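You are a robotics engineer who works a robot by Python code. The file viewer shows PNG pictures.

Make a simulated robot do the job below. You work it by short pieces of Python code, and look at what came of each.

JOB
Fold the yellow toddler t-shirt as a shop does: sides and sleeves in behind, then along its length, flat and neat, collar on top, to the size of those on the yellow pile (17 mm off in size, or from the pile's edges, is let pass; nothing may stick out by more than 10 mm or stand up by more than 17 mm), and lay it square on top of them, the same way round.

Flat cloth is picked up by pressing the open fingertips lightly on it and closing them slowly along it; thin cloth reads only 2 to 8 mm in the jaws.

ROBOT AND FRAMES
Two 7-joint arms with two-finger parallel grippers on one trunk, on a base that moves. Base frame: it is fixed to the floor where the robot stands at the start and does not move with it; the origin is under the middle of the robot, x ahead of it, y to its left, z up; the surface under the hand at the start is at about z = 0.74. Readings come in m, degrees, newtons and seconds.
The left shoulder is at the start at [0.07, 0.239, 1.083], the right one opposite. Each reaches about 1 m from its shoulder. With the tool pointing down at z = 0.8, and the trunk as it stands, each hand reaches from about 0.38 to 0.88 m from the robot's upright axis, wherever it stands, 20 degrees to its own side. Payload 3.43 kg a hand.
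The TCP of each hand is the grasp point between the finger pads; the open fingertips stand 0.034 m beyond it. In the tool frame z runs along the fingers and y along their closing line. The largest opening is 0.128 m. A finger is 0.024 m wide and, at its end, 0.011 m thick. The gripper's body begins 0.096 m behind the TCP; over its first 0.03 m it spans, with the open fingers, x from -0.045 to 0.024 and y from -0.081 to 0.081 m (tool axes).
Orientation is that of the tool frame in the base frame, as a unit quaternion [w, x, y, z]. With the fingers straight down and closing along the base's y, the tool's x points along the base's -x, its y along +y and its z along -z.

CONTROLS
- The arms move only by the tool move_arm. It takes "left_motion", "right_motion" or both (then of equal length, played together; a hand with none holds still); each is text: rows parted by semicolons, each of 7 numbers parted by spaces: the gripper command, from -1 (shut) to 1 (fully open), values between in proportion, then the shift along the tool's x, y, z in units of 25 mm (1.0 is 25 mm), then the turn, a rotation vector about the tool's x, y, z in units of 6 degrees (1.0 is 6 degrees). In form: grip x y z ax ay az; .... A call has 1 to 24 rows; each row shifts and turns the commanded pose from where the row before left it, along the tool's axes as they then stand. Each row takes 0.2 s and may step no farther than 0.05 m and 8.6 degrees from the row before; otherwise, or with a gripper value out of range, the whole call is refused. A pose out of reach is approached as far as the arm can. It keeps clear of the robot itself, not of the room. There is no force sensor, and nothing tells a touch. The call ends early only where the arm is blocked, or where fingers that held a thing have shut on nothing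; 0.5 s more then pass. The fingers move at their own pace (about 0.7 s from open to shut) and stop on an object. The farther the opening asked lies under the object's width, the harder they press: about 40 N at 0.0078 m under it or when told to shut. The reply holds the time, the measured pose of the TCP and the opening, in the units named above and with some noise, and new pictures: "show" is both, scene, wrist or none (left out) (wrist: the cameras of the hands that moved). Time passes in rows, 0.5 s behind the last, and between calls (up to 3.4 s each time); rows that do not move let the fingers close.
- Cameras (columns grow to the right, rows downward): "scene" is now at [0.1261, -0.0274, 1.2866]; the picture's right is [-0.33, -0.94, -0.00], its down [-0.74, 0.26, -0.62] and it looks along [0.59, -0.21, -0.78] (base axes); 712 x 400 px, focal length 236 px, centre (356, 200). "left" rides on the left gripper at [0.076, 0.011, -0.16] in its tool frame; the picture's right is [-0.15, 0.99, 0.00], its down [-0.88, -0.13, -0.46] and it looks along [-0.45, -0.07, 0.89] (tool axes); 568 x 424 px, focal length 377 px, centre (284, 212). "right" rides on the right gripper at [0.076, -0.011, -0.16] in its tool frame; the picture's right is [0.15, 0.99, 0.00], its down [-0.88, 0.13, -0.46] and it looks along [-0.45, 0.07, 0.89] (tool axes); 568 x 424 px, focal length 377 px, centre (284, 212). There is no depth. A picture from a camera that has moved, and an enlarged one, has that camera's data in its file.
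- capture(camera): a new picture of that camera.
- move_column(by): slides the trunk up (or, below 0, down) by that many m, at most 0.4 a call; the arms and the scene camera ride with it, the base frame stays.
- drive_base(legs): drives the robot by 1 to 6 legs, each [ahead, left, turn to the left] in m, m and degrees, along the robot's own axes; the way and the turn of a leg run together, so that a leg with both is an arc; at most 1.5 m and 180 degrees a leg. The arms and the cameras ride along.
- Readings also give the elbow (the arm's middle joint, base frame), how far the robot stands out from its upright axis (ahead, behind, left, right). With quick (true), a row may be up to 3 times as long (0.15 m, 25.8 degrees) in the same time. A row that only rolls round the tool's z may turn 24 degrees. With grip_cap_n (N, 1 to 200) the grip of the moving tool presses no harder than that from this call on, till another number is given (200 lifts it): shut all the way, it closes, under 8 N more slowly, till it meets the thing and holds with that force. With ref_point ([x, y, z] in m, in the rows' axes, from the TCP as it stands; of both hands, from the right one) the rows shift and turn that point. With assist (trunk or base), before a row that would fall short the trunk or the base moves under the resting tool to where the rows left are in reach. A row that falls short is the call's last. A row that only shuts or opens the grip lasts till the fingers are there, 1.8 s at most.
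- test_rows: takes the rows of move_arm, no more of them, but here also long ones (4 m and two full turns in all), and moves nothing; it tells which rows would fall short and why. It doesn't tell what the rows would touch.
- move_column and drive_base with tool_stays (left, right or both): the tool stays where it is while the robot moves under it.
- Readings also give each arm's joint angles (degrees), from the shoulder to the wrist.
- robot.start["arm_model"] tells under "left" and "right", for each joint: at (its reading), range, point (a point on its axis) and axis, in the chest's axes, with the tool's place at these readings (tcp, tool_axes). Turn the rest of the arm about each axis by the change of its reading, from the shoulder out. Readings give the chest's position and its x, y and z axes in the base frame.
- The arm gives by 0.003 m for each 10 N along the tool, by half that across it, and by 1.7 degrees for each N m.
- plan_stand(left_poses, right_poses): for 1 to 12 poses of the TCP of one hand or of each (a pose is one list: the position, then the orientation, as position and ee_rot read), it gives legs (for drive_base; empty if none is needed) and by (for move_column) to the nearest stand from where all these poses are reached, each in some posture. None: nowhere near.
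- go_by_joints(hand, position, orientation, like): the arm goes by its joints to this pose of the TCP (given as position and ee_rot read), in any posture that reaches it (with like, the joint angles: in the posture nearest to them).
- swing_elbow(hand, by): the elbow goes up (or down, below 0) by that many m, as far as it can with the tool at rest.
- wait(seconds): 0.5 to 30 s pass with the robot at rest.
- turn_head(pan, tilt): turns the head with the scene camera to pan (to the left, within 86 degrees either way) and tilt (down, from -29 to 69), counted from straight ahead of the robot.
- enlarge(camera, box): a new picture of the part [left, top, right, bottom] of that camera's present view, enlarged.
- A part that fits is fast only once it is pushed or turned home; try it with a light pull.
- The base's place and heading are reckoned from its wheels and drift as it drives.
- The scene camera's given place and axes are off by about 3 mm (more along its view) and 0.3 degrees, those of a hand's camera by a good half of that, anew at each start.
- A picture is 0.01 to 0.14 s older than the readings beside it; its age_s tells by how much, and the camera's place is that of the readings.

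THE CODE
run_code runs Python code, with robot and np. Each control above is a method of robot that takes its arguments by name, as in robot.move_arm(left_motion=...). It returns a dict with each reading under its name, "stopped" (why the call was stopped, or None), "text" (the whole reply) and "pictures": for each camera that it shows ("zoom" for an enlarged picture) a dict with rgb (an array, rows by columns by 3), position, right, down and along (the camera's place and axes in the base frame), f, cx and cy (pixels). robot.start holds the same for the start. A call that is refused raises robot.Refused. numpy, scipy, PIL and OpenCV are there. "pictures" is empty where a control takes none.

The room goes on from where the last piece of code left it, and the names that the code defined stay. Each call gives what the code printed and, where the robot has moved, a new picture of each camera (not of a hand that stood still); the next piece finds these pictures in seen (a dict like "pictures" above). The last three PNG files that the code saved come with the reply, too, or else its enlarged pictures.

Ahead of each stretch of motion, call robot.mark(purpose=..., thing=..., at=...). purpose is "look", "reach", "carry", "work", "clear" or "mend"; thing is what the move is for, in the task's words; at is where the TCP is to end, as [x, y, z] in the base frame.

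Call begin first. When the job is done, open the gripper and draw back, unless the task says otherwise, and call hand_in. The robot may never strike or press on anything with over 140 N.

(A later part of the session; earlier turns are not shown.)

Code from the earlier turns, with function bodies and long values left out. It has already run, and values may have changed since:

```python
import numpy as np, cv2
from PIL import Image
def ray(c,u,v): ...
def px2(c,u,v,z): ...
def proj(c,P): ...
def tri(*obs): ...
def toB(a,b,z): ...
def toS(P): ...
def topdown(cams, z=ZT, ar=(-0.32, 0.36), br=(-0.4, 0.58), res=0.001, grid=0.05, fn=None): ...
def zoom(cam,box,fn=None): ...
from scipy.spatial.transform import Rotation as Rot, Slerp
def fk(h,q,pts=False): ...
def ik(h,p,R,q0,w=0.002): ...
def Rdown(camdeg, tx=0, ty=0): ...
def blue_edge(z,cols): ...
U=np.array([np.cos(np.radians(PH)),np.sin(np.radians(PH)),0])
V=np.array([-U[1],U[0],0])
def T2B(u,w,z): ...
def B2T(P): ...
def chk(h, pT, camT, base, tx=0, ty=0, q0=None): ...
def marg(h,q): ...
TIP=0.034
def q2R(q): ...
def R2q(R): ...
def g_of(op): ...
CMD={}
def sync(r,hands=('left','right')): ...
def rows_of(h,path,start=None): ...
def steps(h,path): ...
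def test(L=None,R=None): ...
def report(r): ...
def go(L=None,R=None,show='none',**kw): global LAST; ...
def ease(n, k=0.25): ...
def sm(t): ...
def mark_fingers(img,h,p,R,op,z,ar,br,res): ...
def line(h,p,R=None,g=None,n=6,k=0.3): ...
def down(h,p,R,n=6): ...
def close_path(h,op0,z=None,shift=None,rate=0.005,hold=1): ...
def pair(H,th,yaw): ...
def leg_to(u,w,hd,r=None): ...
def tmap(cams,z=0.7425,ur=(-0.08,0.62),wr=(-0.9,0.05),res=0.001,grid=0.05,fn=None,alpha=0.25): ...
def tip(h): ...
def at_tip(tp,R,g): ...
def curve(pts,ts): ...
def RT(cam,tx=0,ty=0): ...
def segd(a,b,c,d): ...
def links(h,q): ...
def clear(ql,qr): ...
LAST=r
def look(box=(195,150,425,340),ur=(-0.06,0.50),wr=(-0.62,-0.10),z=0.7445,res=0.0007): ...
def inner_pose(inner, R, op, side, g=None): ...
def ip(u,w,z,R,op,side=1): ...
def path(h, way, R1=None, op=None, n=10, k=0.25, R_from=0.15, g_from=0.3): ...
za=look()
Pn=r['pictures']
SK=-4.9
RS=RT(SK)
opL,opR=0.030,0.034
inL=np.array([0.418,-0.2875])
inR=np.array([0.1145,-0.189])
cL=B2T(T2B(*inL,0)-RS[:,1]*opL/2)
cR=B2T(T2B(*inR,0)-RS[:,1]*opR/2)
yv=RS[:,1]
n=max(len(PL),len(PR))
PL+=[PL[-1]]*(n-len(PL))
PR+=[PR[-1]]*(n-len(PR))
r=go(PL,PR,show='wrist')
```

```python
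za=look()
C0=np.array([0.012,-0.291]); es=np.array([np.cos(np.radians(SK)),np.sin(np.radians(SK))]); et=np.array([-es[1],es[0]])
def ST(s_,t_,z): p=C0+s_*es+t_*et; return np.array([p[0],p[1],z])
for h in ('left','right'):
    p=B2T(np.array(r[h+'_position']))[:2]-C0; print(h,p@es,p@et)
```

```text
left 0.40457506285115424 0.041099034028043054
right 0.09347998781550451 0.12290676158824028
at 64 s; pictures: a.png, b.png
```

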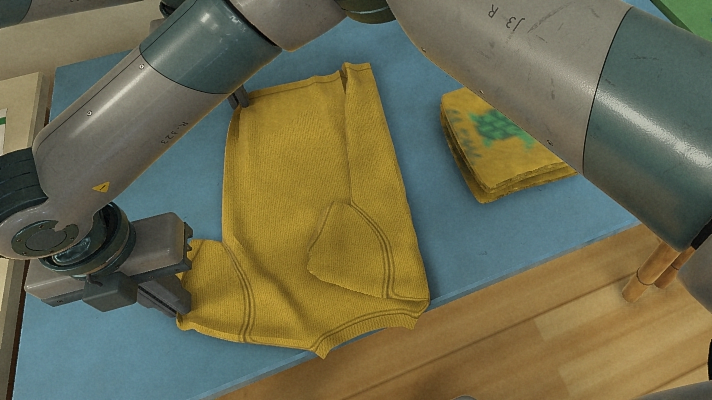

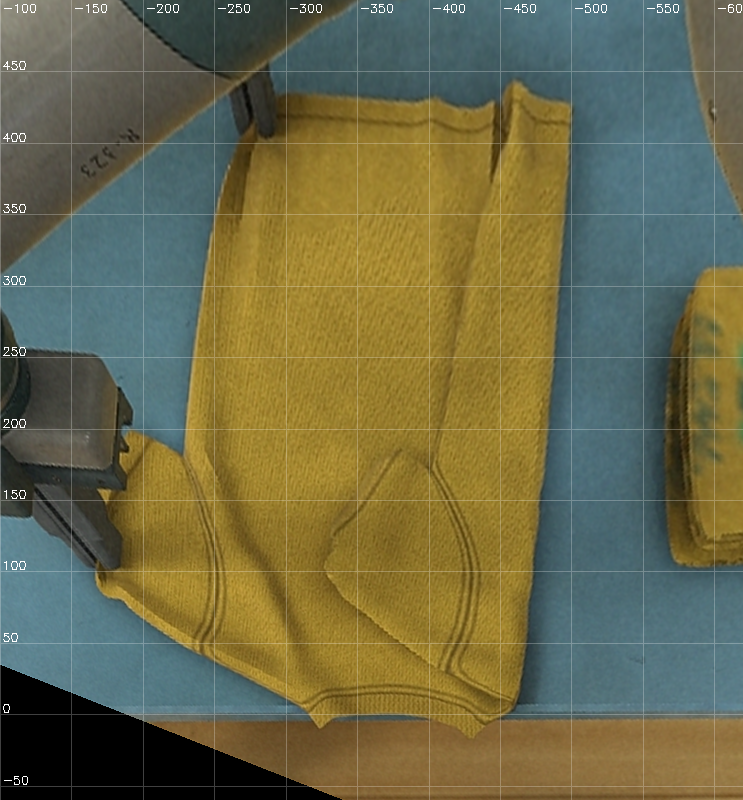

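```python
sync(r)
ts=ease(18,0.25)
PL=[];PR=[]
for t in ts:
    th=np.pi*t*168/180
    rR=0.1229+0.005*np.sin(min(th,np.pi/2)*2)-0.005*sm((t-0.5)/0.5); rL=0.0411+0.002*np.sin(min(th,np.pi/2)*2)-0.006*sm((t-0.5)/0.5)
    tl=22*sm((t-0.4)/0.6)
    PL.append(at_tip(T2B(*ST(0.4046,rL*np.cos(th),0.7426+rL*np.sin(th)+0.005*sm(t/0.4))),RT(SK,tl),-1))
    PR.append(at_tip(T2B(*ST(0.0935,rR*np.cos(th),0.7426+rR*np.sin(th)+0.005*sm(t/0.4))),RT(SK,tl*1.3),-1))
print(steps('left',PL),steps('right',PR)); test(PL,PR)
```

```text
(np.float64(0.0109), np.float64(4.03)) (np.float64(0.0292), np.float64(5.23))
every row is in reach
at 64 s; pictures: scene
```

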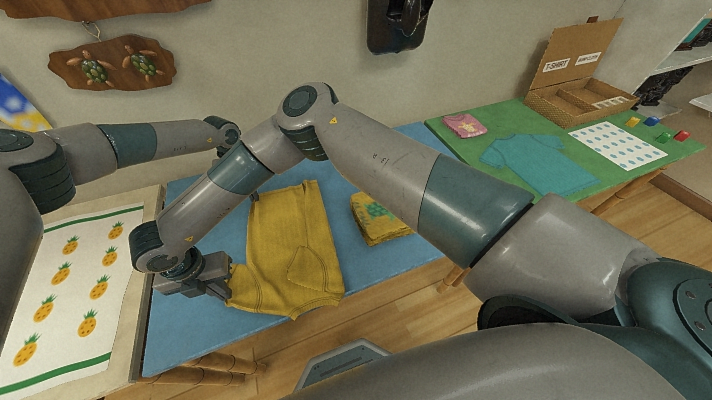

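```python
robot.mark(purpose='work',thing='yellow toddler t-shirt (fold the second side in)',at=list(PR[-1][0]))
r=go(PL,PR,show='both'); za=look()
tmap([r['pictures']['left']],z=0.748,ur=(0.28,0.48),wr=(-0.54,-0.26),res=0.0004,grid=0.02,fn='c.png');
```

```text
left T [ 0.4102 -0.3731  0.7847] err mm [-1.1 -0.4 -1.7] deg [-0.2 -0.2 -0.2] open 0.0025 [89.7, -5.4, -125.0, 52.0, -81.8, 79.8, 53.6]
right T [ 0.092  -0.431   0.8001] err mm [-2.  -0.4 -1.9] deg [-0.   0.3 -0.1] open 0.0023 [84.2, 34.7, -115.1, 133.5, -124.6, 46.4, 112.0]
t 69.1 stopped None base [0.053, -0.1621, -16.3] chest [0.0561, -0.1667, 1.1693]
at 69 s; pictures: scene, right, left, a.png, b.png, c.png
```

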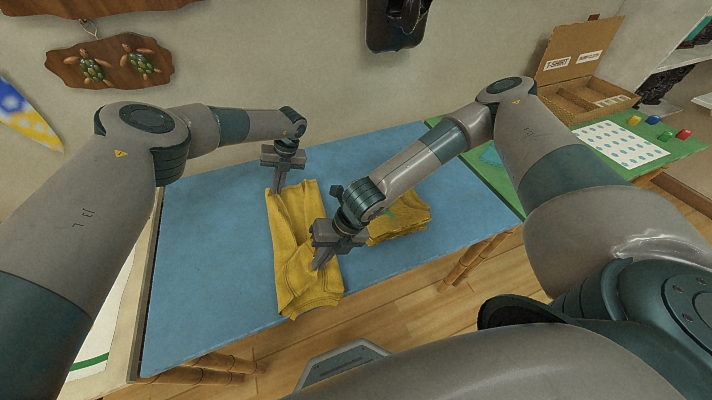

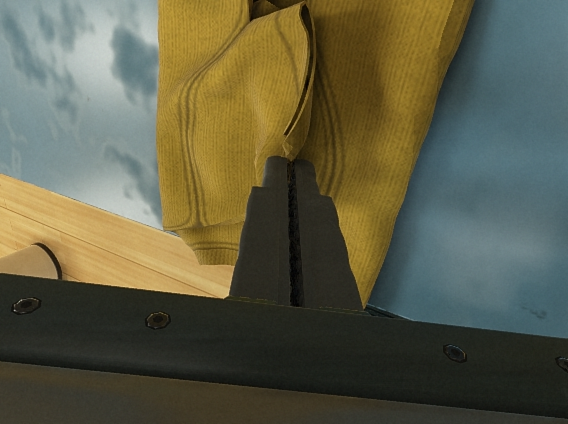

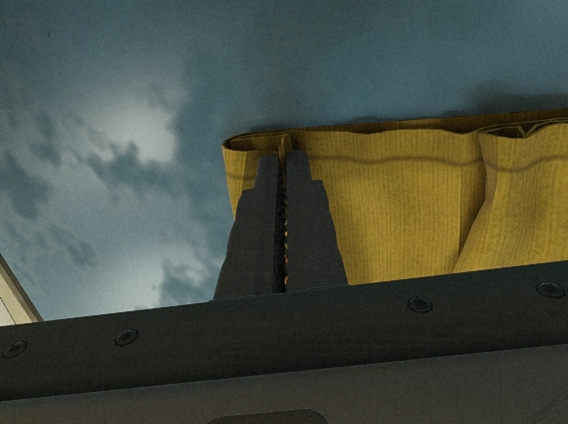

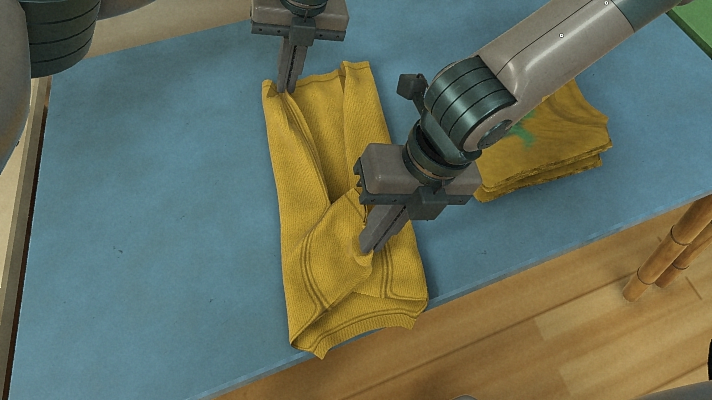

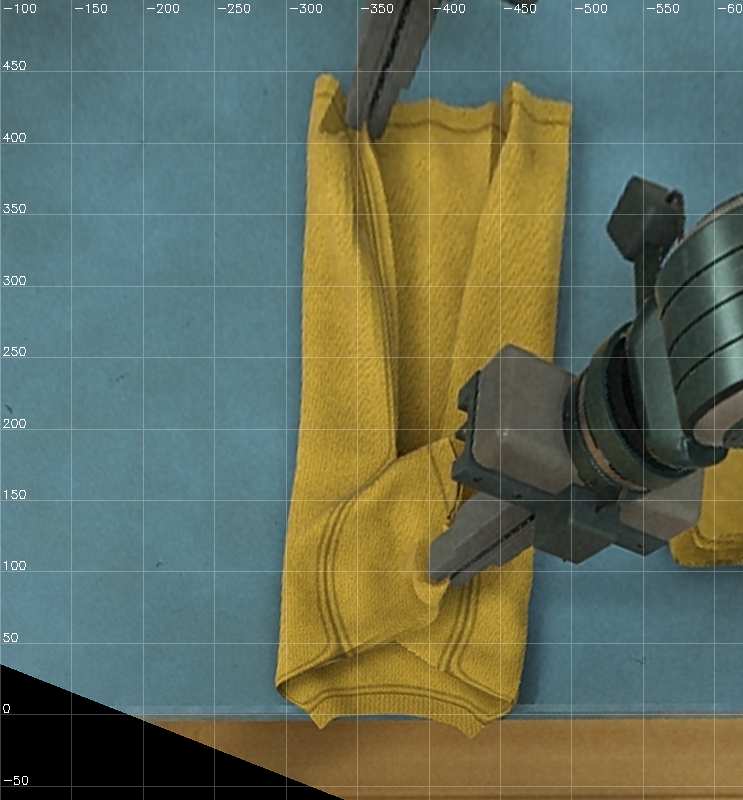

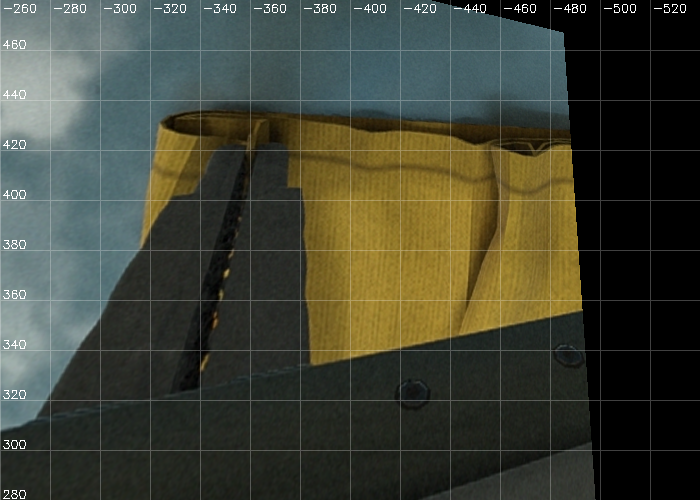

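```python
sync(r)
RL=CMD['left'][1];RR=CMD['right'][1]
tL=B2T(tip('left'));tR=B2T(tip('right'));print(tL,tR)
def relpath(t0,R,seq):
    # seq: (shift to the right of the lower finger's pad edge, z, opening or None for shut)
    out=[]
    for d,z,op in seq:
        p=t0.copy(); p[:2]-=et*d; p[2]=z
        out.append(inner_pose(T2B(*p),R,0.0025 if op is None else op,1,-1 if op is None else None))
    return out
PL=relpath(tL,RL,[(0.002,0.752,None),(0.003,0.7505,None),(0.003,0.750,0.008),(0.004,0.750,0.014),(0.008,0.750,0.018),(0.016,0.7505,0.018),(0.026,0.751,0.018),(0.036,0.753,0.018),(0.044,0.760,0.018),(0.048,0.778,0.018),(0.048,0.80,0.018),(0.046,0.815,0.018)])
PR=relpath(tR,RR,[(-0.001,0.765,None),(-0.003,0.760,None),(-0.004,0.758,0.008),(-0.003,0.757,0.014),(0.002,0.757,0.018),(0.011,0.757,0.018),(0.022,0.757,0.018),(0.033,0.758,0.018),(0.042,0.765,0.018),(0.048,0.783,0.018),(0.052,0.805,0.018),(0.054,0.82,0.018)])
test(PL,PR)
robot.mark(purpose='clear',thing='yellow toddler t-shirt (lay the second side flat)',at=list(PR[-1][0]))
r=go(PL,PR,show='both'); za=look()
```

```text
[ 0.41141761 -0.36046059  0.75315639] [ 0.09331979 -0.41482706  0.77021567]
every row is in reach
left T [ 0.4068 -0.4107  0.8502] err mm [-0.2 -0.   0.3] deg [ 0.1 -0.   0. ] open 0.0183 [94.3, -8.3, -121.9, 50.8, -79.0, 85.4, 53.2]
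right T [ 0.0879 -0.4777  0.8531] err mm [-0.4 -0.7 -1.1] deg [ 0.5 -0.2 -0.2] open 0.0185 [92.3, 43.1, -115.6, 139.1, -115.2, 45.0, 105.3]
t 73.3 stopped None base [0.053, -0.1621, -16.3] chest [0.0556, -0.1671, 1.1688]
at 73 s; pictures: scene, right, left, a.png, b.png
```

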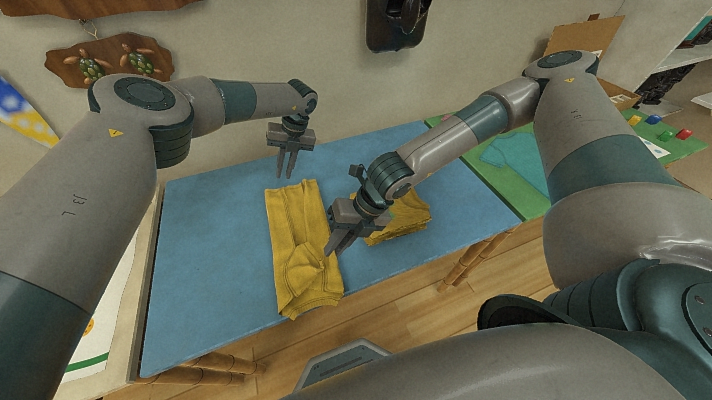

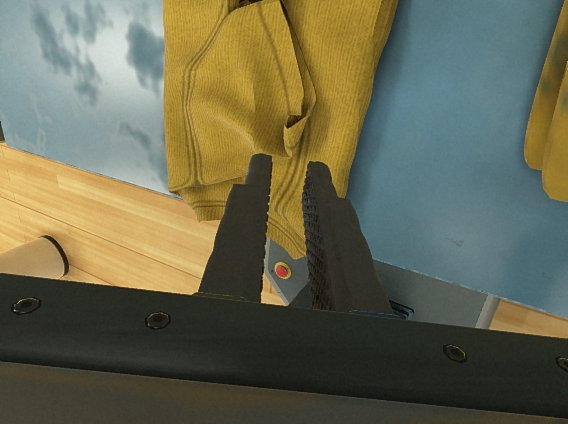

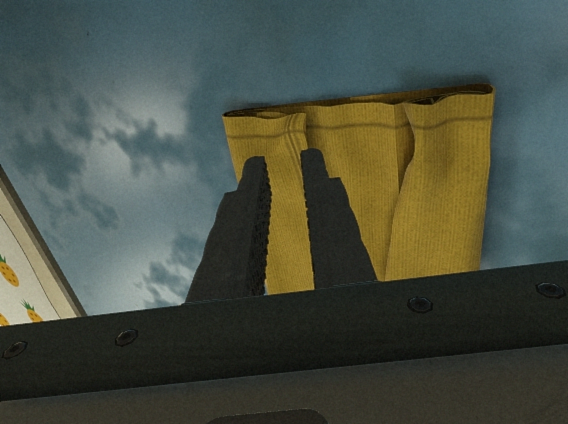

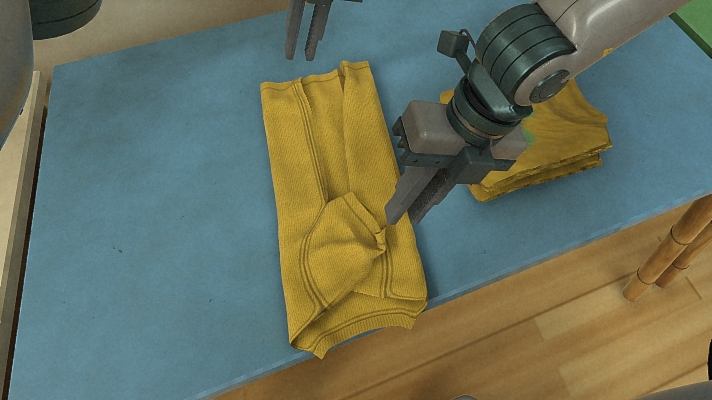

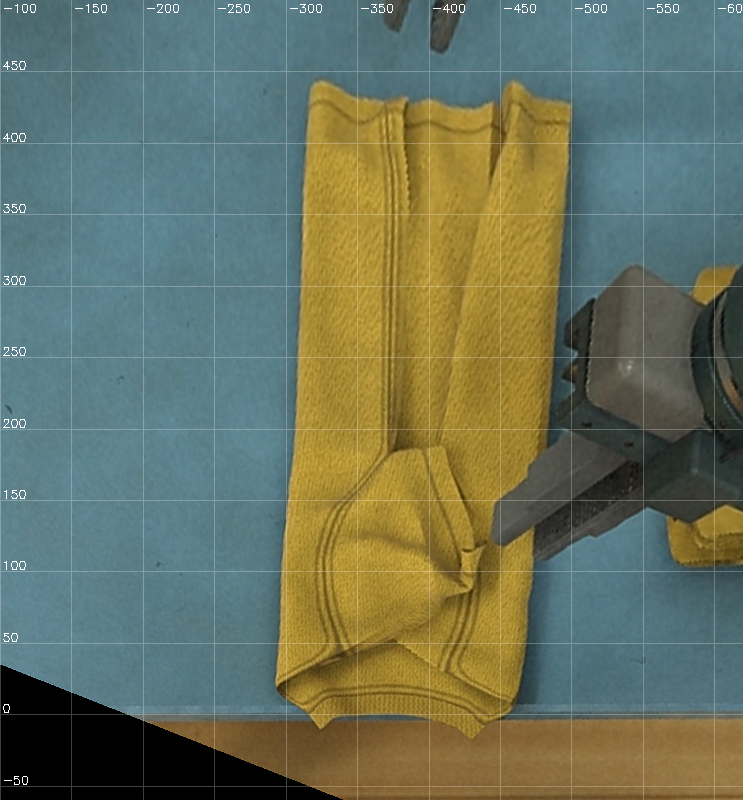

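```python
Pn=r['pictures']
zs=zoom('scene',[268,235,352,325],'a.png');zr=zoom('right',[150,0,400,230],'b.png');zl=zoom('left',[205,60,505,200],'c.png')
```

```text
at 73 s; pictures: a.png, b.png, c.png
```

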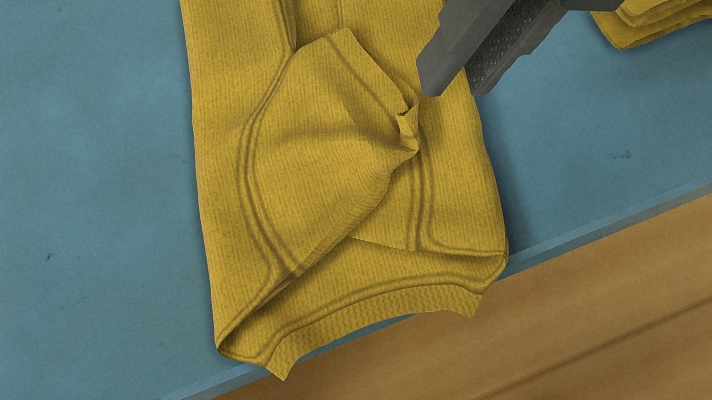

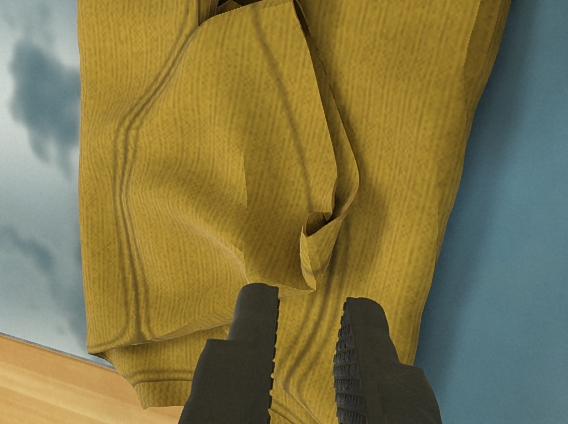

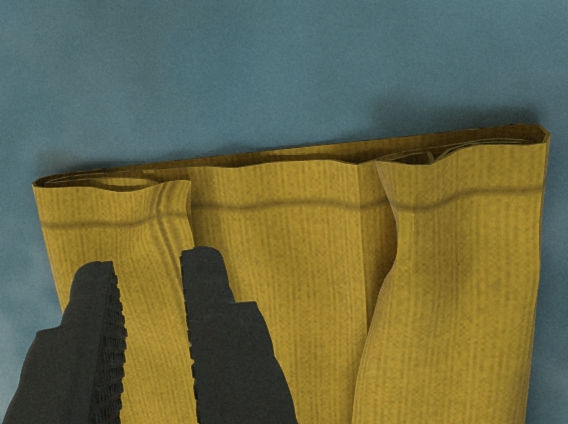

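```python
def fix(c,du=-0.001,dw=-0.0065):
    d=dict(c); d['position']=np.array(c['position'])+du*U+dw*V; return d
zsf=fix(zs); zaf=fix(za)
for nm,obs in [('hook',((zr,304,232),(zsf,397,118))),('tipfold',((zr,314,291),(zsf,418,151))),('cufflo',((zr,293,1),(zsf,346,27))),('shseam',((zr,140,341),(zsf,296,276))),('creaseL',((zr,88,353),(zsf,217,350))),('collarL',((zr,145,408),(zsf,284,381))),('pit',((zr,203,22),(zsf,294,50))),
   ('hemL',((zl,33,186),(zaf,261,83))),('flapL',((zl,190,181),(zaf,301,78))),('pleat',((zl,377,162),(zaf,342,61))),('hemR',((zl,549,139),(zaf,369,62)))]:
    X,e_=tri(*obs); print(nm,B2T(X).round(4),e_)
```

```text
hook [ 0.1022 -0.4299  0.7654] [array([-1. , -0.9]), array([0.8, 0.3])]
tipfold [ 0.0791 -0.4353  0.7625] [array([0.6, 0.5]), array([-0.4, -0.2])]
cufflo [ 0.1785 -0.4162  0.7591] [array([-0.9, -1. ]), array([0.6, 0.3])]
shseam [ 0.036  -0.3492  0.7626] [array([4.1, 3.4]), array([-3.8, -1.8])]
creaseL [ 0.0157 -0.3007  0.7505] [array([-0.3, -0.2]), array([0.4, 0.1])]
collarL [-0.0108 -0.3305  0.742 ] [array([-0.5, -0.4]), array([0.7, 0.2])]
pit [ 0.1709 -0.3815  0.7642] [array([-2.1, -2.5]), array([1.4, 1. ])]
hemL [ 0.4331 -0.3275  0.7539] [array([-0.7, -0.1]), array([0.2, 0. ])]
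flapL [ 0.4247 -0.3906  0.7491] [array([-0.1,  0. ]), array([ 0., -0.])]
pleat [ 0.4245 -0.4603  0.7633] [array([ 9.5, -0.1]), array([-1.7,  0.1])]
hemR [ 0.4205 -0.5058  0.747 ] [array([ 4.2, -0.4]), array([-0.6,  0.2])]
at 73 s; pictures: none, as the robot has not moved
```

```python
sync(r)
PR=path('right',[(0.094,-0.43,0.805),(0.098,-0.405,0.78),(0.098,-0.404,0.744)],R1=RT(SK),op=0.04,n=10,R_from=0,g_from=0)
# finish turning before the touch
sl=Slerp([0,1],Rot.from_matrix([CMD['right'][1],RT(SK)])); tps=[p+TIP*R[:,2] for p,R,g in PR]
PR=[at_tip(tp,sl(float(sm((i+1)/7))).as_matrix(),g_of(0.018+0.022*float(sm((i+1)/6)))) for i,tp in enumerate(tps)]
PR+=[PR[-1]]*2+[at_tip(T2B(0.098,-0.404,z),RT(SK),g_of(0.04)) for z in (0.752,0.768,0.782)]
PL=path('left',[(0.40,-0.34,0.83)],R1=RT(90+SK,0,0),op=0.036,n=15,k=0.12,R_from=0,g_from=0)
sl=Slerp([0,1],Rot.from_matrix([CMD['left'][1],RT(90+SK)])); tps=[p+TIP*R[:,2] for p,R,g in PL]
PL=[at_tip(tp,sl(min(1,float(t))).as_matrix(),p[2]) for tp,t,p in zip(tps,ease(15,0.15),PL)]
print(steps('left',PL),steps('right',PR)); test(PL,PR)
robot.mark(purpose='work',thing='yellow toddler t-shirt (pat the sleeves flat)',at=list(PR[9][0]))
r=go(PL,PR,show='both')
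zoom('right',[130,0,450,300],'a.png');
```

```text
(np.float64(0.0056), np.float64(7.22)) (np.float64(0.017), np.float64(6.17))
every row is in reach
left T [ 0.3998 -0.3401  0.8634] err mm [-0.3 -0.1 -0.6] deg [-0.1  0.1 -0.1] open 0.0353 [100.5, 12.4, -121.5, 73.1, -70.3, 65.7, 140.7]
right T [ 0.0984 -0.4033  0.8163] err mm [0.6 0.6 0.3] deg [-0.2  0.  -0.2] open 0.0384 [95.9, 11.1, -116.8, 124.1, -100.1, 65.9, 117.0]
t 77.4 stopped None base [0.053, -0.1621, -16.3] chest [0.0567, -0.1656, 1.1691]
at 77 s; pictures: scene, right, left, a.png
```

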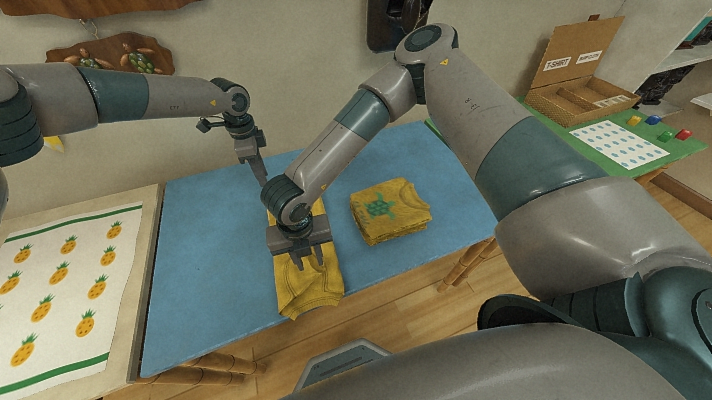

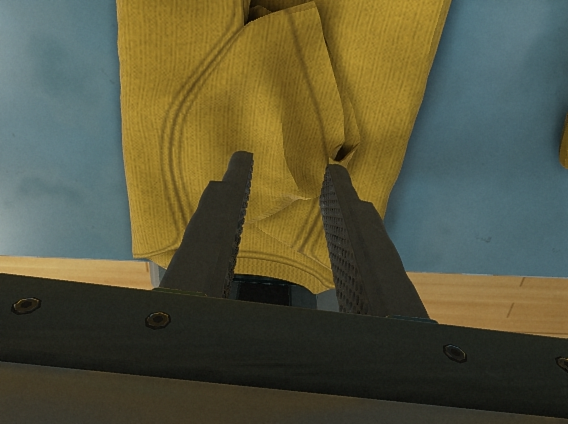

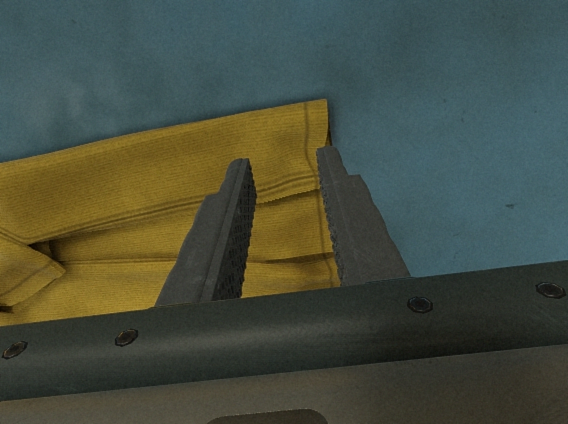

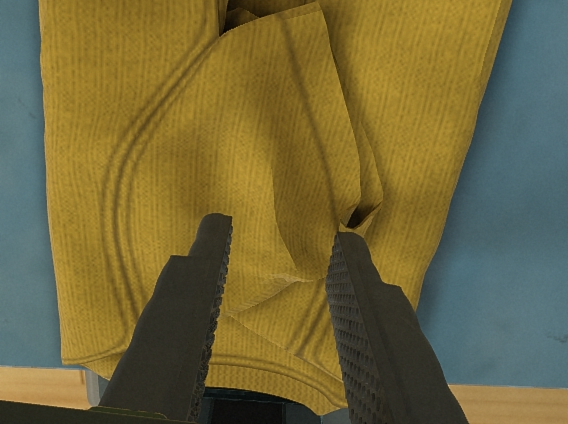

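```python
sync(r,('right',))
def tp_(u,w,z,op,R=None): return at_tip(T2B(u,w,z),RT(SK) if R is None else R,g_of(op))
PR=[tp_(0.108,-0.397,0.783,0.043),tp_(0.126,-0.387,0.781,0.048),tp_(0.136,-0.382,0.771,0.05),tp_(0.137,-0.382,0.755,0.05),tp_(0.137,-0.382,0.7445,0.05),tp_(0.137,-0.382,0.744,0.05),tp_(0.137,-0.382,0.751,0.05),
    tp_(0.134,-0.383,0.768,0.05),tp_(0.118,-0.385,0.779,0.065),tp_(0.092,-0.388,0.781,0.085),tp_(0.072,-0.390,0.776,0.098),tp_(0.066,-0.391,0.763,0.098),tp_(0.066,-0.391,0.749,0.098),tp_(0.066,-0.391,0.7422,0.098),tp_(0.066,-0.391,0.7418,0.098)]
for t in ease(7,0.3):
    p=np.array([0.066,-0.391])-es*0.038*t; PR.append(tp_(p[0],p[1],0.7418,0.098))
print(len(PR),steps('right',PR)); test(None,PR)
robot.mark(purpose='work',thing='yellow toddler t-shirt (flatten and draw to the table edge)',at=list(PR[-1][0]))
r=go(None,PR,show='both'); za=look(ur=(-0.10,0.46))
```

```text
22 (np.float64(0.0262), np.float64(0.33))
every row is in reach
left T [ 0.4003 -0.3399  0.8635] err mm [ 0.3  0.  -0.5] deg [-0.1  0.1 -0.1] open 0.0353 [100.4, 12.3, -121.4, 72.9, -70.3, 65.8, 140.5]
right T [ 0.0297 -0.3883  0.7784] err mm [ 1.3 -0.9  2.6] deg [ 0.1 -0.4  0.2] open 0.0979 [89.9, 5.4, -119.4, 130.0, -110.5, 68.1, 131.4]
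t 82.3 stopped None base [0.053, -0.1621, -16.3] chest [0.0565, -0.1654, 1.169]
at 82 s; pictures: scene, right, a.png, b.png
```

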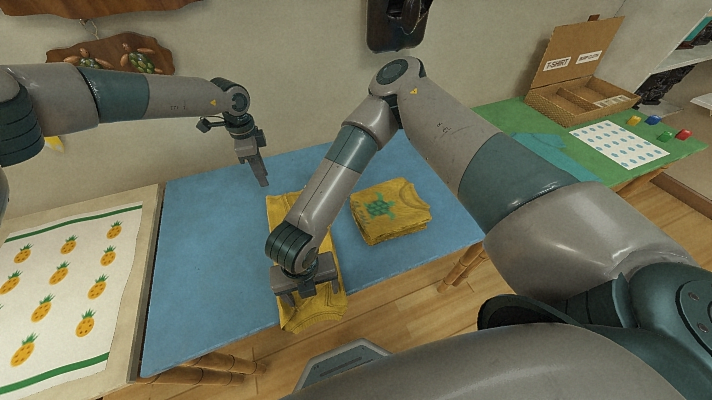

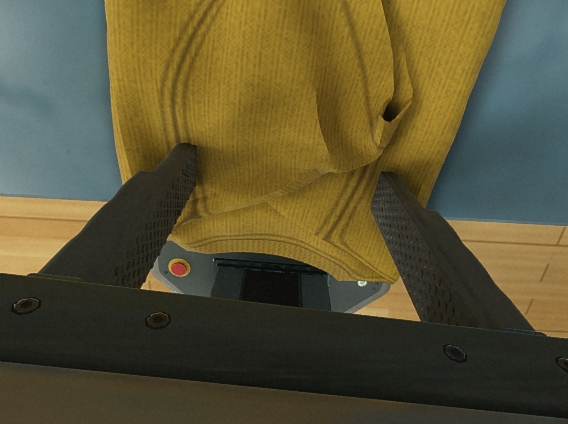

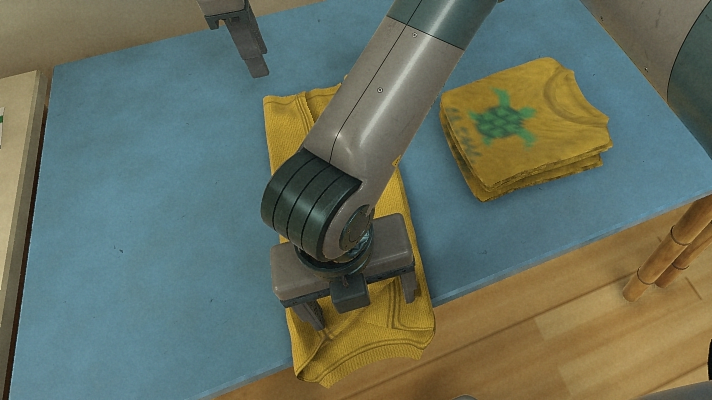

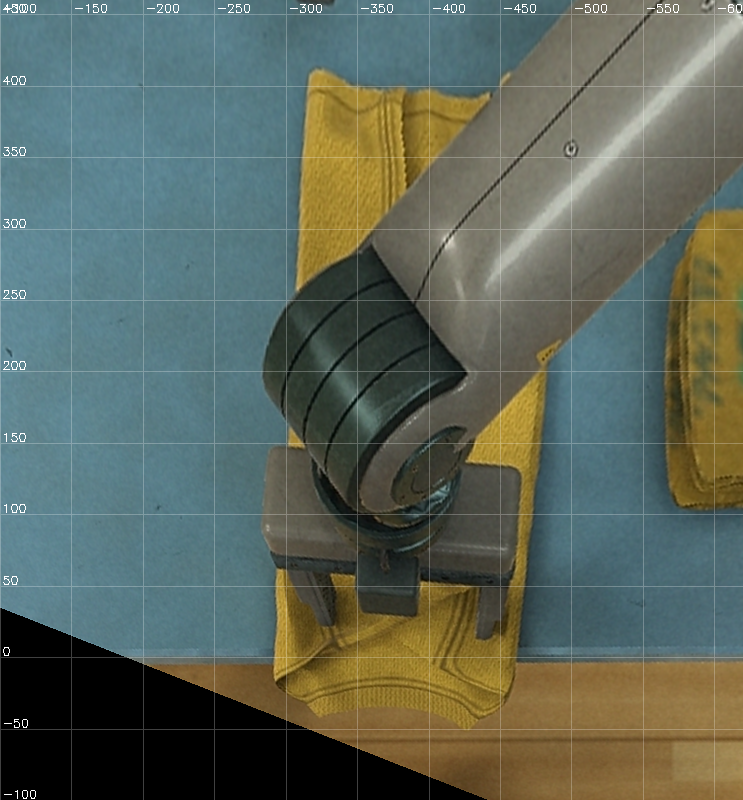

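```python
for h in ('left','right'): pass
sync(r,('left',))
CH=90+SK
def one(h,tipT,R,op): return [at_tip(T2B(*tipT),R,g_of(op))]
for d,sl_,sr_ in [(0.127,0,0),(0.127,4,4),(0.127,6,6),(0.127,8,8),(0.127,10,10),(0.14,4,4),(0.14,6,6)]:
    c=-0.414
    L=[at_tip(T2B(0.388,c+d/2,0.83),RT(CH,7,-sl_),-0.4)]*2+[at_tip(T2B(0.388,c+d/2,0.745),RT(CH,7,-sl_),-0.4)]
    R=[at_tip(T2B(0.2,c-d/2-0.03,0.83),RT(45,0,sr_),-0.4),at_tip(T2B(0.377,c-d/2,0.83),RT(CH,7,sr_),-0.4),at_tip(T2B(0.377,c-d/2,0.745),RT(CH,7,sr_),-0.4)]
    print(d,sl_,sr_,end=': '); test(L,R)
```

```text
0.127 0 0: left hand would fall short: row 3 (row 3: the arm would meet the other arm; short by 0.076 m and 0.0 degrees; another posture of the arm reaches the last pose; with assist the robot looks for a place from which the rows are in reach)
right hand would fall short: row 2 (row 2: the arm would meet the other arm; short by 0.008 m and 2.0 degrees; another posture of the arm reaches the last pose; with assist the robot looks for a place from which the rows are in reach)
0.127 4 4: every row is in reach
0.127 6 6: every row is in reach
0.127 8 8: every row is in reach
0.127 10 10: every row is in reach
0.14 4 4: every row is in reach
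0.14 6 6: every row is in reach
at 82 s; pictures: scene
```

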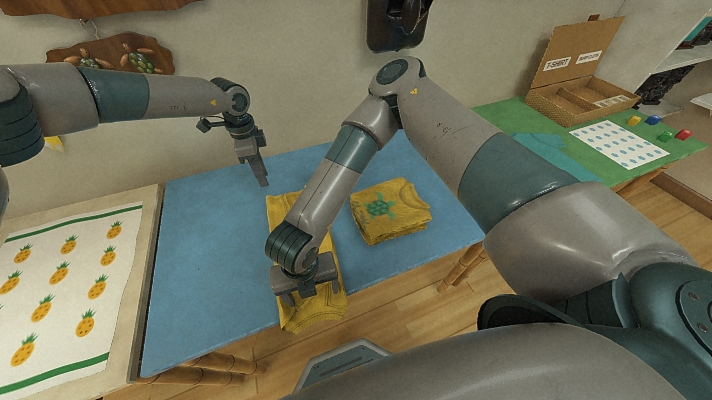

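```python
def chkR(h,tipT,RTab,base,q0):
    Rb=Rot.from_euler('z',base[2],degrees=True).as_matrix()
    p=np.array(tipT)-TIP*RTab[:,2]
    return ik(h,Rb.T@(p-[base[0],base[1],base[3]])-[0.004,0,0],Rb.T@RTab,q0)
def pair_poses(c,yaw,tx,d=0.127,sp=5):
    a=np.radians(yaw); x=np.array([np.cos(a),np.sin(a),0])
    return (np.array(c)+x*d/2,Rdown(yaw,tx,-sp)),(np.array(c)-x*d/2,Rdown(yaw,tx,sp))
def runseq(seq,ql,qr,sub=3):
    prev=None
    for nm,c,yaw,tx,base in seq:
        v=np.r_[c,yaw,tx,base]
        for k in ([1] if prev is None else np.arange(1,sub+1)/sub):
            vv=v if prev is None else prev+(v-prev)*k
            (pl,Rl),(pr,Rr)=pair_poses(vv[:3],vv[3],vv[4])
            ql,el,al=chkR('left',pl,Rl,vv[5:],ql); qr,er,ar_=chkR('right',pr,Rr,vv[5:],qr)
        prev=v; print(nm,ql.round(0),round(el,3),qr.round(0),round(er,3),clear(ql,qr))
    return ql,qr
B1=(-0.305,-0.39,-2,1.17);B2=(-0.58,-0.38,-2,1.17)
seq=[('A',(0.37,-0.414,0.745),CH,7,B1),('B',(0.305,-0.408,0.88),CH,-15,B1),('C',(0.03,-0.385,0.88),CH,-15,B2),('D',(0,-0.382,0.757),CH,-60,B2),('D2',(0,-0.382,0.747),CH,-70,B2),('E',(0.12,-0.39,0.99),CH,0,B2)]
ql,qr=runseq(seq,np.array(LAST['left_joint angles']),np.array([95,10,-116,70,-75,66,-40.]))
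for B3 in [(-0.36,-0.75,0,1.3),(-0.34,-0.85,0,1.3),(-0.34,-0.80,-20,1.3),(-0.34,-0.70,-30,1.3),(-0.34,-0.85,-10,1.17)]:
    print(B3)
    runseq([('E',(0.12,-0.39,0.99),CH,0,B2),('F',(0.187,-0.58,1.02),0,0,B3),('G',(0.187,-0.72,0.90),0,35,B3),('H',(0.187,-0.76,0.82),0,60,B3)],ql,qr,sub=4)
```

```text
A [  90.   12. -120.   66.  -67.   65.  134.] 0.0 [  89.   14. -116.   69.  -71.   65.  -38.] 0.0 [0.417 0.104 0.077 0.077]
B [  88.   29.  -93.  110. -106.   79.  169.] 0.0 [ 107.   23. -118.  111.  -98.   59.    2.] 0.0 [0.422 0.105 0.077 0.077]
C [  88.   31.  -93.  111. -106.   79.  168.] 0.0 [ 107.   21. -118.  110.  -98.   59.    3.] 0.0 [0.42  0.105 0.077 0.077]
D [  54.   36.  -85.  125. -161.   81.  169.] 0.006 [  90.    0. -144.  122. -161.   96.   62.] 0.001 [0.41  0.13  0.095 0.097]
D2 [  55.   36.  -87.  124. -161.   77.  169.] 0.008 [  84.   -3. -144.  117. -161.  106.   62.] 0.003 [0.415 0.142 0.099 0.104]
E [  81.   15.  -58.   73. -104.  111.  140.] 0.0 [102.  17. -97.  74. -75.  85. -31.] 0.0 [0.379 0.104 0.077 0.077]
(-0.36, -0.75, 0, 1.3)
E [  81.   15.  -58.   73. -104.  111.  140.] 0.0 [102.  17. -97.  74. -75.  85. -31.] 0.0 [0.379 0.104 0.077 0.077]
F [ 73.  30. -65.  95. -99. 109.  61.] 0.0 [ 101.   -7. -104.   96.  -85.   75.  101.] 0.0 [0.245 0.083 0.077 0.077]
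G [  76.   -6.  -98.   60. -107.  112.   69.] 0.0 [  80.   33. -109.  120. -120.   39.   99.] 0.0 [0.283 0.087 0.077 0.077]
H [  62.  -20.  -95.   37. -137.  112.   59.] 0.012 [  75.   38. -129.  105. -124.  -11.   89.] 0.0 [0.301 0.089 0.065 0.066]
(-0.34, -0.85, 0, 1.3)
E [  81.   15.  -58.   73. -104.  111.  140.] 0.0 [102.  17. -97.  74. -75.  85. -31.] 0.0 [0.379 0.104 0.077 0.077]
F [ 70.  42. -62. 100. -98. 109.  54.] 0.0 [  99.  -20. -101.   81.  -84.   78.  100.] 0.0 [0.218 0.076 0.077 0.077]
G [  77.    9.  -99.   80. -106.  112.   74.] 0.0 [  77.   19. -106.  117. -126.   45.  111.] 0.0 [0.296 0.091 0.077 0.077]
H [  68.  -19. -126.   35. -105.  112.   62.] 0.0 [  60.   33. -109.  106. -139.    7.  100.] 0.0 [0.265 0.083 0.077 0.077]
(-0.34, -0.8, -20, 1.3)
E [  81.   15.  -58.   73. -104.  111.  140.] 0.0 [102.  17. -97.  74. -75.  85. -31.] 0.0 [0.379 0.104 0.077 0.077]
F [ 60.  67. -55. 116. -92. 104.  66.] 0.0 [  85.  -20.  -90.   92. -102.   72.   92.] 0.016 [0.256 0.135 0.109 0.109]
G [  76.   30.  -98.   95. -100.  112.   89.] 0.0 [  65.    7.  -91.  106. -113.   57.   80.] 0.0 [0.318 0.099 0.077 0.077]
H [  73.    3. -124.   58.  -92.  112.   82.] 0.0 [ 45.  19. -84.  94. -87.  37.  32.] 0.0 [0.31  0.095 0.077 0.077]
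(-0.34, -0.7, -30, 1.3)
E [  81.   15.  -58.   73. -104.  111.  140.] 0.0 [102.  17. -97.  74. -75.  85. -31.] 0.0 [0.379 0.104 0.077 0.077]
F [ 58.  70. -54. 122. -90. 102.  79.] 0.0 [  86.  -20.  -90.   95. -100.   77.   85.] 0.011 [0.248 0.125 0.101 0.101]
G [ 75.  31. -96.  92. -96. 112.  95.] 0.0 [  68.    8.  -92.  103. -101.   56.   63.] 0.0 [0.327 0.101 0.077 0.077]
H [  73.    2. -125.   49.  -85.  112.   82.] 0.0 [ 46.  17. -80.  86. -75.  50.  15.] 0.0 [0.309 0.095 0.077 0.077]
(-0.34, -0.85, -10, 1.17)
E [  81.   15.  -58.   73. -104.  111.  140.] 0.0 [102.  17. -97.  74. -75.  85. -31.] 0.0 [0.379 0.104 0.077 0.077]
F [ 88.  58. -69. 106. -81. 112.  60.] 0.0 [109. -20. -90.  83. -78.  72.  93.] 0.011 [0.23  0.115 0.094 0.094]
G [  95.   24. -105.   96.  -87.  112.   83.] 0.0 [  90.   10.  -98.  115. -105.   48.  102.] 0.0 [0.287 0.095 0.077 0.077]
H [  90.   -2. -131.   72.  -80.  112.   82.] 0.0 [  72.   25. -105.  114. -113.   17.   86.] 0.0 [0.308 0.094 0.077 0.077]
at 82 s; pictures: none, as the robot has not moved
```

```python
F180=Rot.from_euler('z',180,degrees=True).as_matrix()
def runseq2(seq,ql,qr,sub=3,rout=True,sp=0):
    prev=None
    for nm,c,yaw,tx,base in seq:
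        v=np.r_[c,yaw,tx,base]
        for k in ([1] if prev is None else np.arange(1,sub+1)/sub):
            vv=v if prev is None else prev+(v-prev)*k
            (pl,Rl),(pr,Rr)=pair_poses(vv[:3],vv[3],vv[4],sp=sp)
            if rout: Rr=Rr@F180
            ql,el,al=chkR('left',pl,Rl,vv[5:],ql); qr,er,ar_=chkR('right',pr,Rr,vv[5:],qr)
        prev=v; print(nm,ql.round(0),round(el,3),qr.round(0),round(er,3),clear(ql,qr))
    return ql,qr
qlf=np.array([90,12,-120,66,113,-65,-46.]); qrf=np.array([89,14,-116,69,109,-65,-38.]); qru=np.array([89,14,-116,69,-71,65,-38.])
for nm,rout,qr0,sp,B2 in [('both flipped',True,qrf,2,(-0.58,-0.38,-2,1.17)),('right as is',False,qru,5,(-0.66,-0.38,-2,1.0))]:
    print(nm)
    seq=[('A',(0.37,-0.414,0.745),CH,7,B1),('B',(0.305,-0.408,0.88),CH,-15,B1),('C',(0.03,-0.385,0.88),CH,-15,B2),('D',(0,-0.382,0.757),CH,-60,B2),('D2',(0,-0.382,0.747),CH,-70,B2),('E',(0.10,-0.39,0.99),CH,-5,B2[:3]+(1.17,))]
    B3=(-0.34,-0.80,-10,1.25)
    seq+=[('F',(0.187,-0.58,1.02),0,0,B3),('G',(0.187,-0.72,0.90),0,35,B3),('H',(0.187,-0.76,0.82),0,60,B3)]
    runseq2(seq,qlf,qr0,4,rout,sp)
```

```text
both flipped
A [  91.   10. -121.   65.  112.  -66.  -45.] 0.0 [  89.   12. -117.   68.  108.  -67.  -37.] 0.0 [0.442 0.146 0.136 0.141]
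B [ 112.   20. -125.  109.   86.  -55.   -4.] 0.0 [ 109.   20. -120.  110.   83.  -60.    3.] 0.0 [0.454 0.146 0.136 0.141]
C [ 112.   21. -125.  110.   85.  -55.   -5.] 0.0 [ 109.   19. -120.  109.   84.  -61.    4.] 0.0 [0.451 0.146 0.136 0.141]
D [  81.   18. -135.  125.   -0.  -94.   41.] 0.0 [  82.    8. -135.  122.   10. -101.   49.] 0.0 [0.418 0.146 0.136 0.141]
D2 [  76.   15. -139.  121.  -11. -103.   43.] 0.0 [  77.    5. -140.  117.    2. -109.   52.] 0.0 [0.424 0.146 0.136 0.141]
E [103.  21. -98.  84. 100. -84. -32.] 0.0 [101.  19. -94.  84.  97. -87. -23.] 0.0 [0.463 0.146 0.136 0.141]
F [ 101.   56.  -98.  111.   98.  -89. -115.] 0.0 [ 96. -20. -90.  84.  94. -84.  94.] 0.003 [0.197 0.137 0.137 0.142]
G [  91.   15. -112.   91.   90. -104.  -94.] 0.0 [ 74.  17. -93. 114.  73. -54.  88.] 0.0 [0.322 0.143 0.136 0.141]
H [  79.   -9. -129.   56.   91. -112. -103.] 0.0 [ 53.  31. -88. 105.  94. -30.  43.] 0.0 [0.299 0.137 0.136 0.141]
right as is
A [  90.   12. -120.   66.  113.  -65.  -46.] 0.0 [  89.   14. -116.   69.  -71.   65.  -38.] 0.0 [0.417 0.105 0.077 0.077]
B [ 111.   22. -123.  110.   85.  -53.   -6.] 0.0 [ 108.   23. -119.  111.  -98.   59.    2.] 0.0 [0.431 0.105 0.077 0.077]
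C [ 119.   23. -114.   91.  106.  -67.  -31.] 0.0 [ 116.   20. -109.   90.  -77.   71.  -20.] 0.0 [0.426 0.105 0.077 0.077]
D [  98.   29. -120.  129.   17.  -80.   25.] 0.0 [ 100.   18. -122.  126. -156.   88.   35.] 0.0 [0.399 0.105 0.077 0.077]
D2 [  92.   28. -124.  129.    1.  -88.   29.] 0.0 [ 109.    1. -144.  126. -161.   91.   62.] 0.0 [0.394 0.104 0.077 0.077]
E [101.  16. -98.  62. 102. -84. -47.] 0.0 [ 108.   11. -112.   63.  -66.   75.  -41.] 0.0 [0.401 0.105 0.077 0.077]
F [  99.   55.  -97.  109.  100.  -91. -117.] 0.0 [ 96. -20. -90.  86. -89.  84.  96.] 0.003 [0.236 0.101 0.079 0.079]
G [  90.   15. -111.   88.   92. -105.  -96.] 0.0 [  74.   17.  -94.  116. -113.   54.   93.] 0.0 [0.32  0.099 0.077 0.077]
H [  79.  -10. -131.   52.   94. -112. -105.] 0.0 [ 56.  31. -94. 107. -93.  23.  51.] 0.0 [0.296 0.091 0.077 0.077]
at 82 s; pictures: none, as the robot has not moved
```

```python
sync(r,('left',))
hr=B2T(tip('right'))
PR=path('right',[hr+[0,0,0.035],(0.07,-0.41,0.86)],op=0.036,n=7,g_from=0.35)
robot.mark(purpose='reach',thing='yellow toddler t-shirt (hem)',at=list(T2B(0.375,-0.477,0.78)))
r=go(None,PR)
def RLf(tx=0,sp=2,yaw=None): return RT(CH if yaw is None else yaw,tx,-sp)
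def RRf(tx=0,sp=2,yaw=None): return RT(CH if yaw is None else yaw,tx,sp)@F180
pl=at_tip(T2B(0.385,-0.31,0.84),RLf(5),0); pr=at_tip(T2B(0.372,-0.50,0.86),RRf(5),0)
try:
    r=robot.go_by_joints(hand='left',position=list(pl[0]),orientation=R2q(pl[1]),like=[100,14,-120,72,110,-66,-42]); LAST=r; CMD['left']=(pl[0],pl[1]); report(r); print(r['text'][:300])
except robot.Refused as e: print('refused',e)
```

```text
left T [ 0.4    -0.3403  0.8637] err mm [-0.4 -0.3  0.2] deg [0. 0. 0.] open 0.0353 [100.5, 12.3, -121.4, 73.0, -70.3, 65.8, 140.6]
right T [ 0.0697 -0.4103  0.8936] err mm [-0.4 -0.3 -0.4] deg [ 0.2 -0.2  0.2] open 0.0378 [102.9, 13.0, -110.0, 132.0, -92.3, 69.0, 119.9]
t 84.2 stopped None base [0.053, -0.1621, -16.3] chest [0.0565, -0.1656, 1.1691]
left T [ 0.3881 -0.3095  0.8738] err mm [-0.1 -0.4 -0. ] deg [0.  0.1 0. ] open 0.0353 [97.9, 17.6, -114.8, 73.4, 109.4, -72.8, -42.6]
right T [ 0.0696 -0.4101  0.8933] err mm [-0.4 -0.1 -0.7] deg [ 0.2 -0.2  0.2] open 0.0378 [102.8, 13.0, -110.1, 132.0, -92.4, 69.0, 120.0]
t 90.2 stopped None base [0.053, -0.1621, -16.3] chest [0.0567, -0.1653, 1.1697]
time: 90.2
left_position: [0.7448, -0.2602, 0.8738]
left_ee_rot: [-0.026, 0.813, 0.58, -0.04]
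left_opening: 0.0353
left_joint angles: [97.9, 17.6, -114.8, 73.4, 109.4, -72.8, -42.6]
left_elbow: [0.612, 0.028, 1.214]
right_position: [0.4114, -0.2797, 0.8933]
right_ee_rot: [-0.002, 0.986, -0.164, 0.00
at 90 s; pictures: scene, right, left
```

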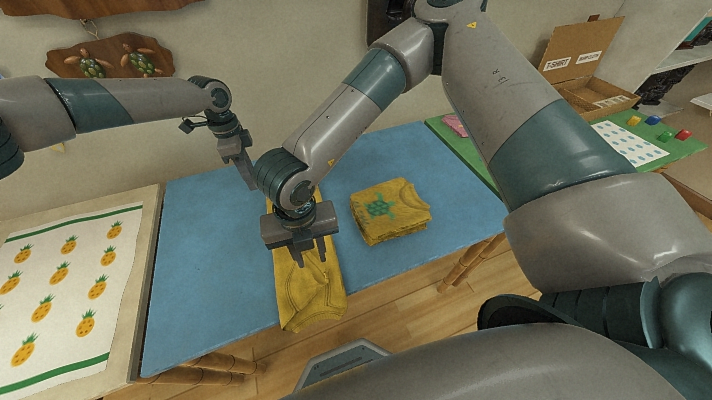

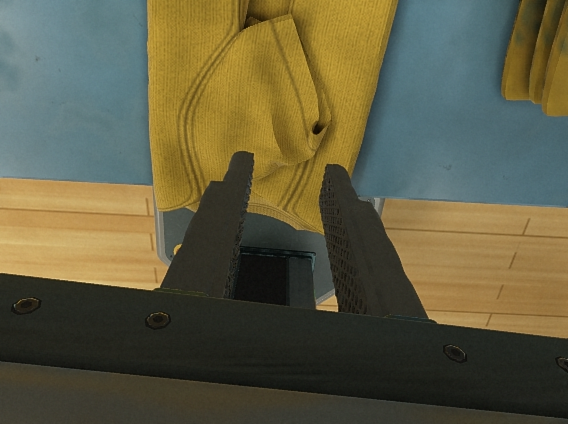

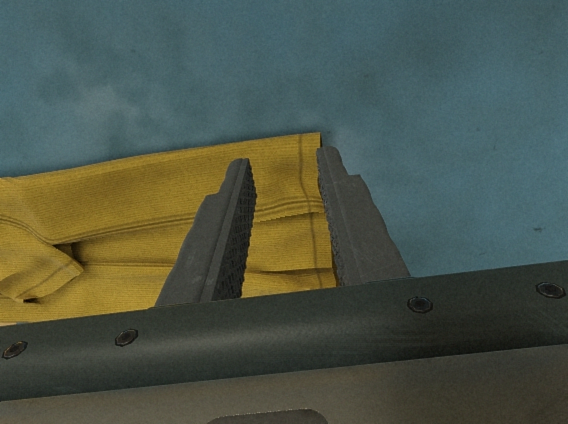

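```python
col_r=robot.capture(camera='right')['pictures']['right']
try:
    r=robot.go_by_joints(hand='right',position=list(pr[0]),orientation=R2q(pr[1]),like=[100,16,-114,76,107,-72,-36]); LAST=r; CMD['right']=(pr[0],pr[1]); report(r)
except robot.Refused as e: print('refused',e)
za=look(ur=(-0.10,0.46))
cr=robot.capture(camera='right')['pictures']['right']; cl=robot.capture(camera='left')['pictures']['left']
a=tmap([cl],z=0.747,ur=(0.26,0.44),wr=(-0.54,-0.28),res=0.0005,grid=0.02); b=tmap([cr],z=0.747,ur=(0.26,0.44),wr=(-0.54,-0.28),res=0.0005,grid=0.02)
Image.fromarray(np.hstack([a,b])).save('c.png')
```

```text
left T [ 0.388  -0.3098  0.8739] err mm [-0.2 -0.7  0.1] deg [ 0.1 -0.   0. ] open 0.0353 [98.2, 17.5, -115.2, 73.6, 109.7, -72.6, -42.5]
right T [ 0.3753 -0.5012  0.8932] err mm [ 0.5  0.1 -0.6] deg [ 0.  -0.1 -0.1] open 0.0378 [97.0, 18.8, -108.9, 75.6, 106.0, -76.6, -33.7]
t 96.2 stopped None base [0.053, -0.1621, -16.3] chest [0.0571, -0.1659, 1.169]
at 96 s; pictures: scene, right, a.png, b.png, c.png
```

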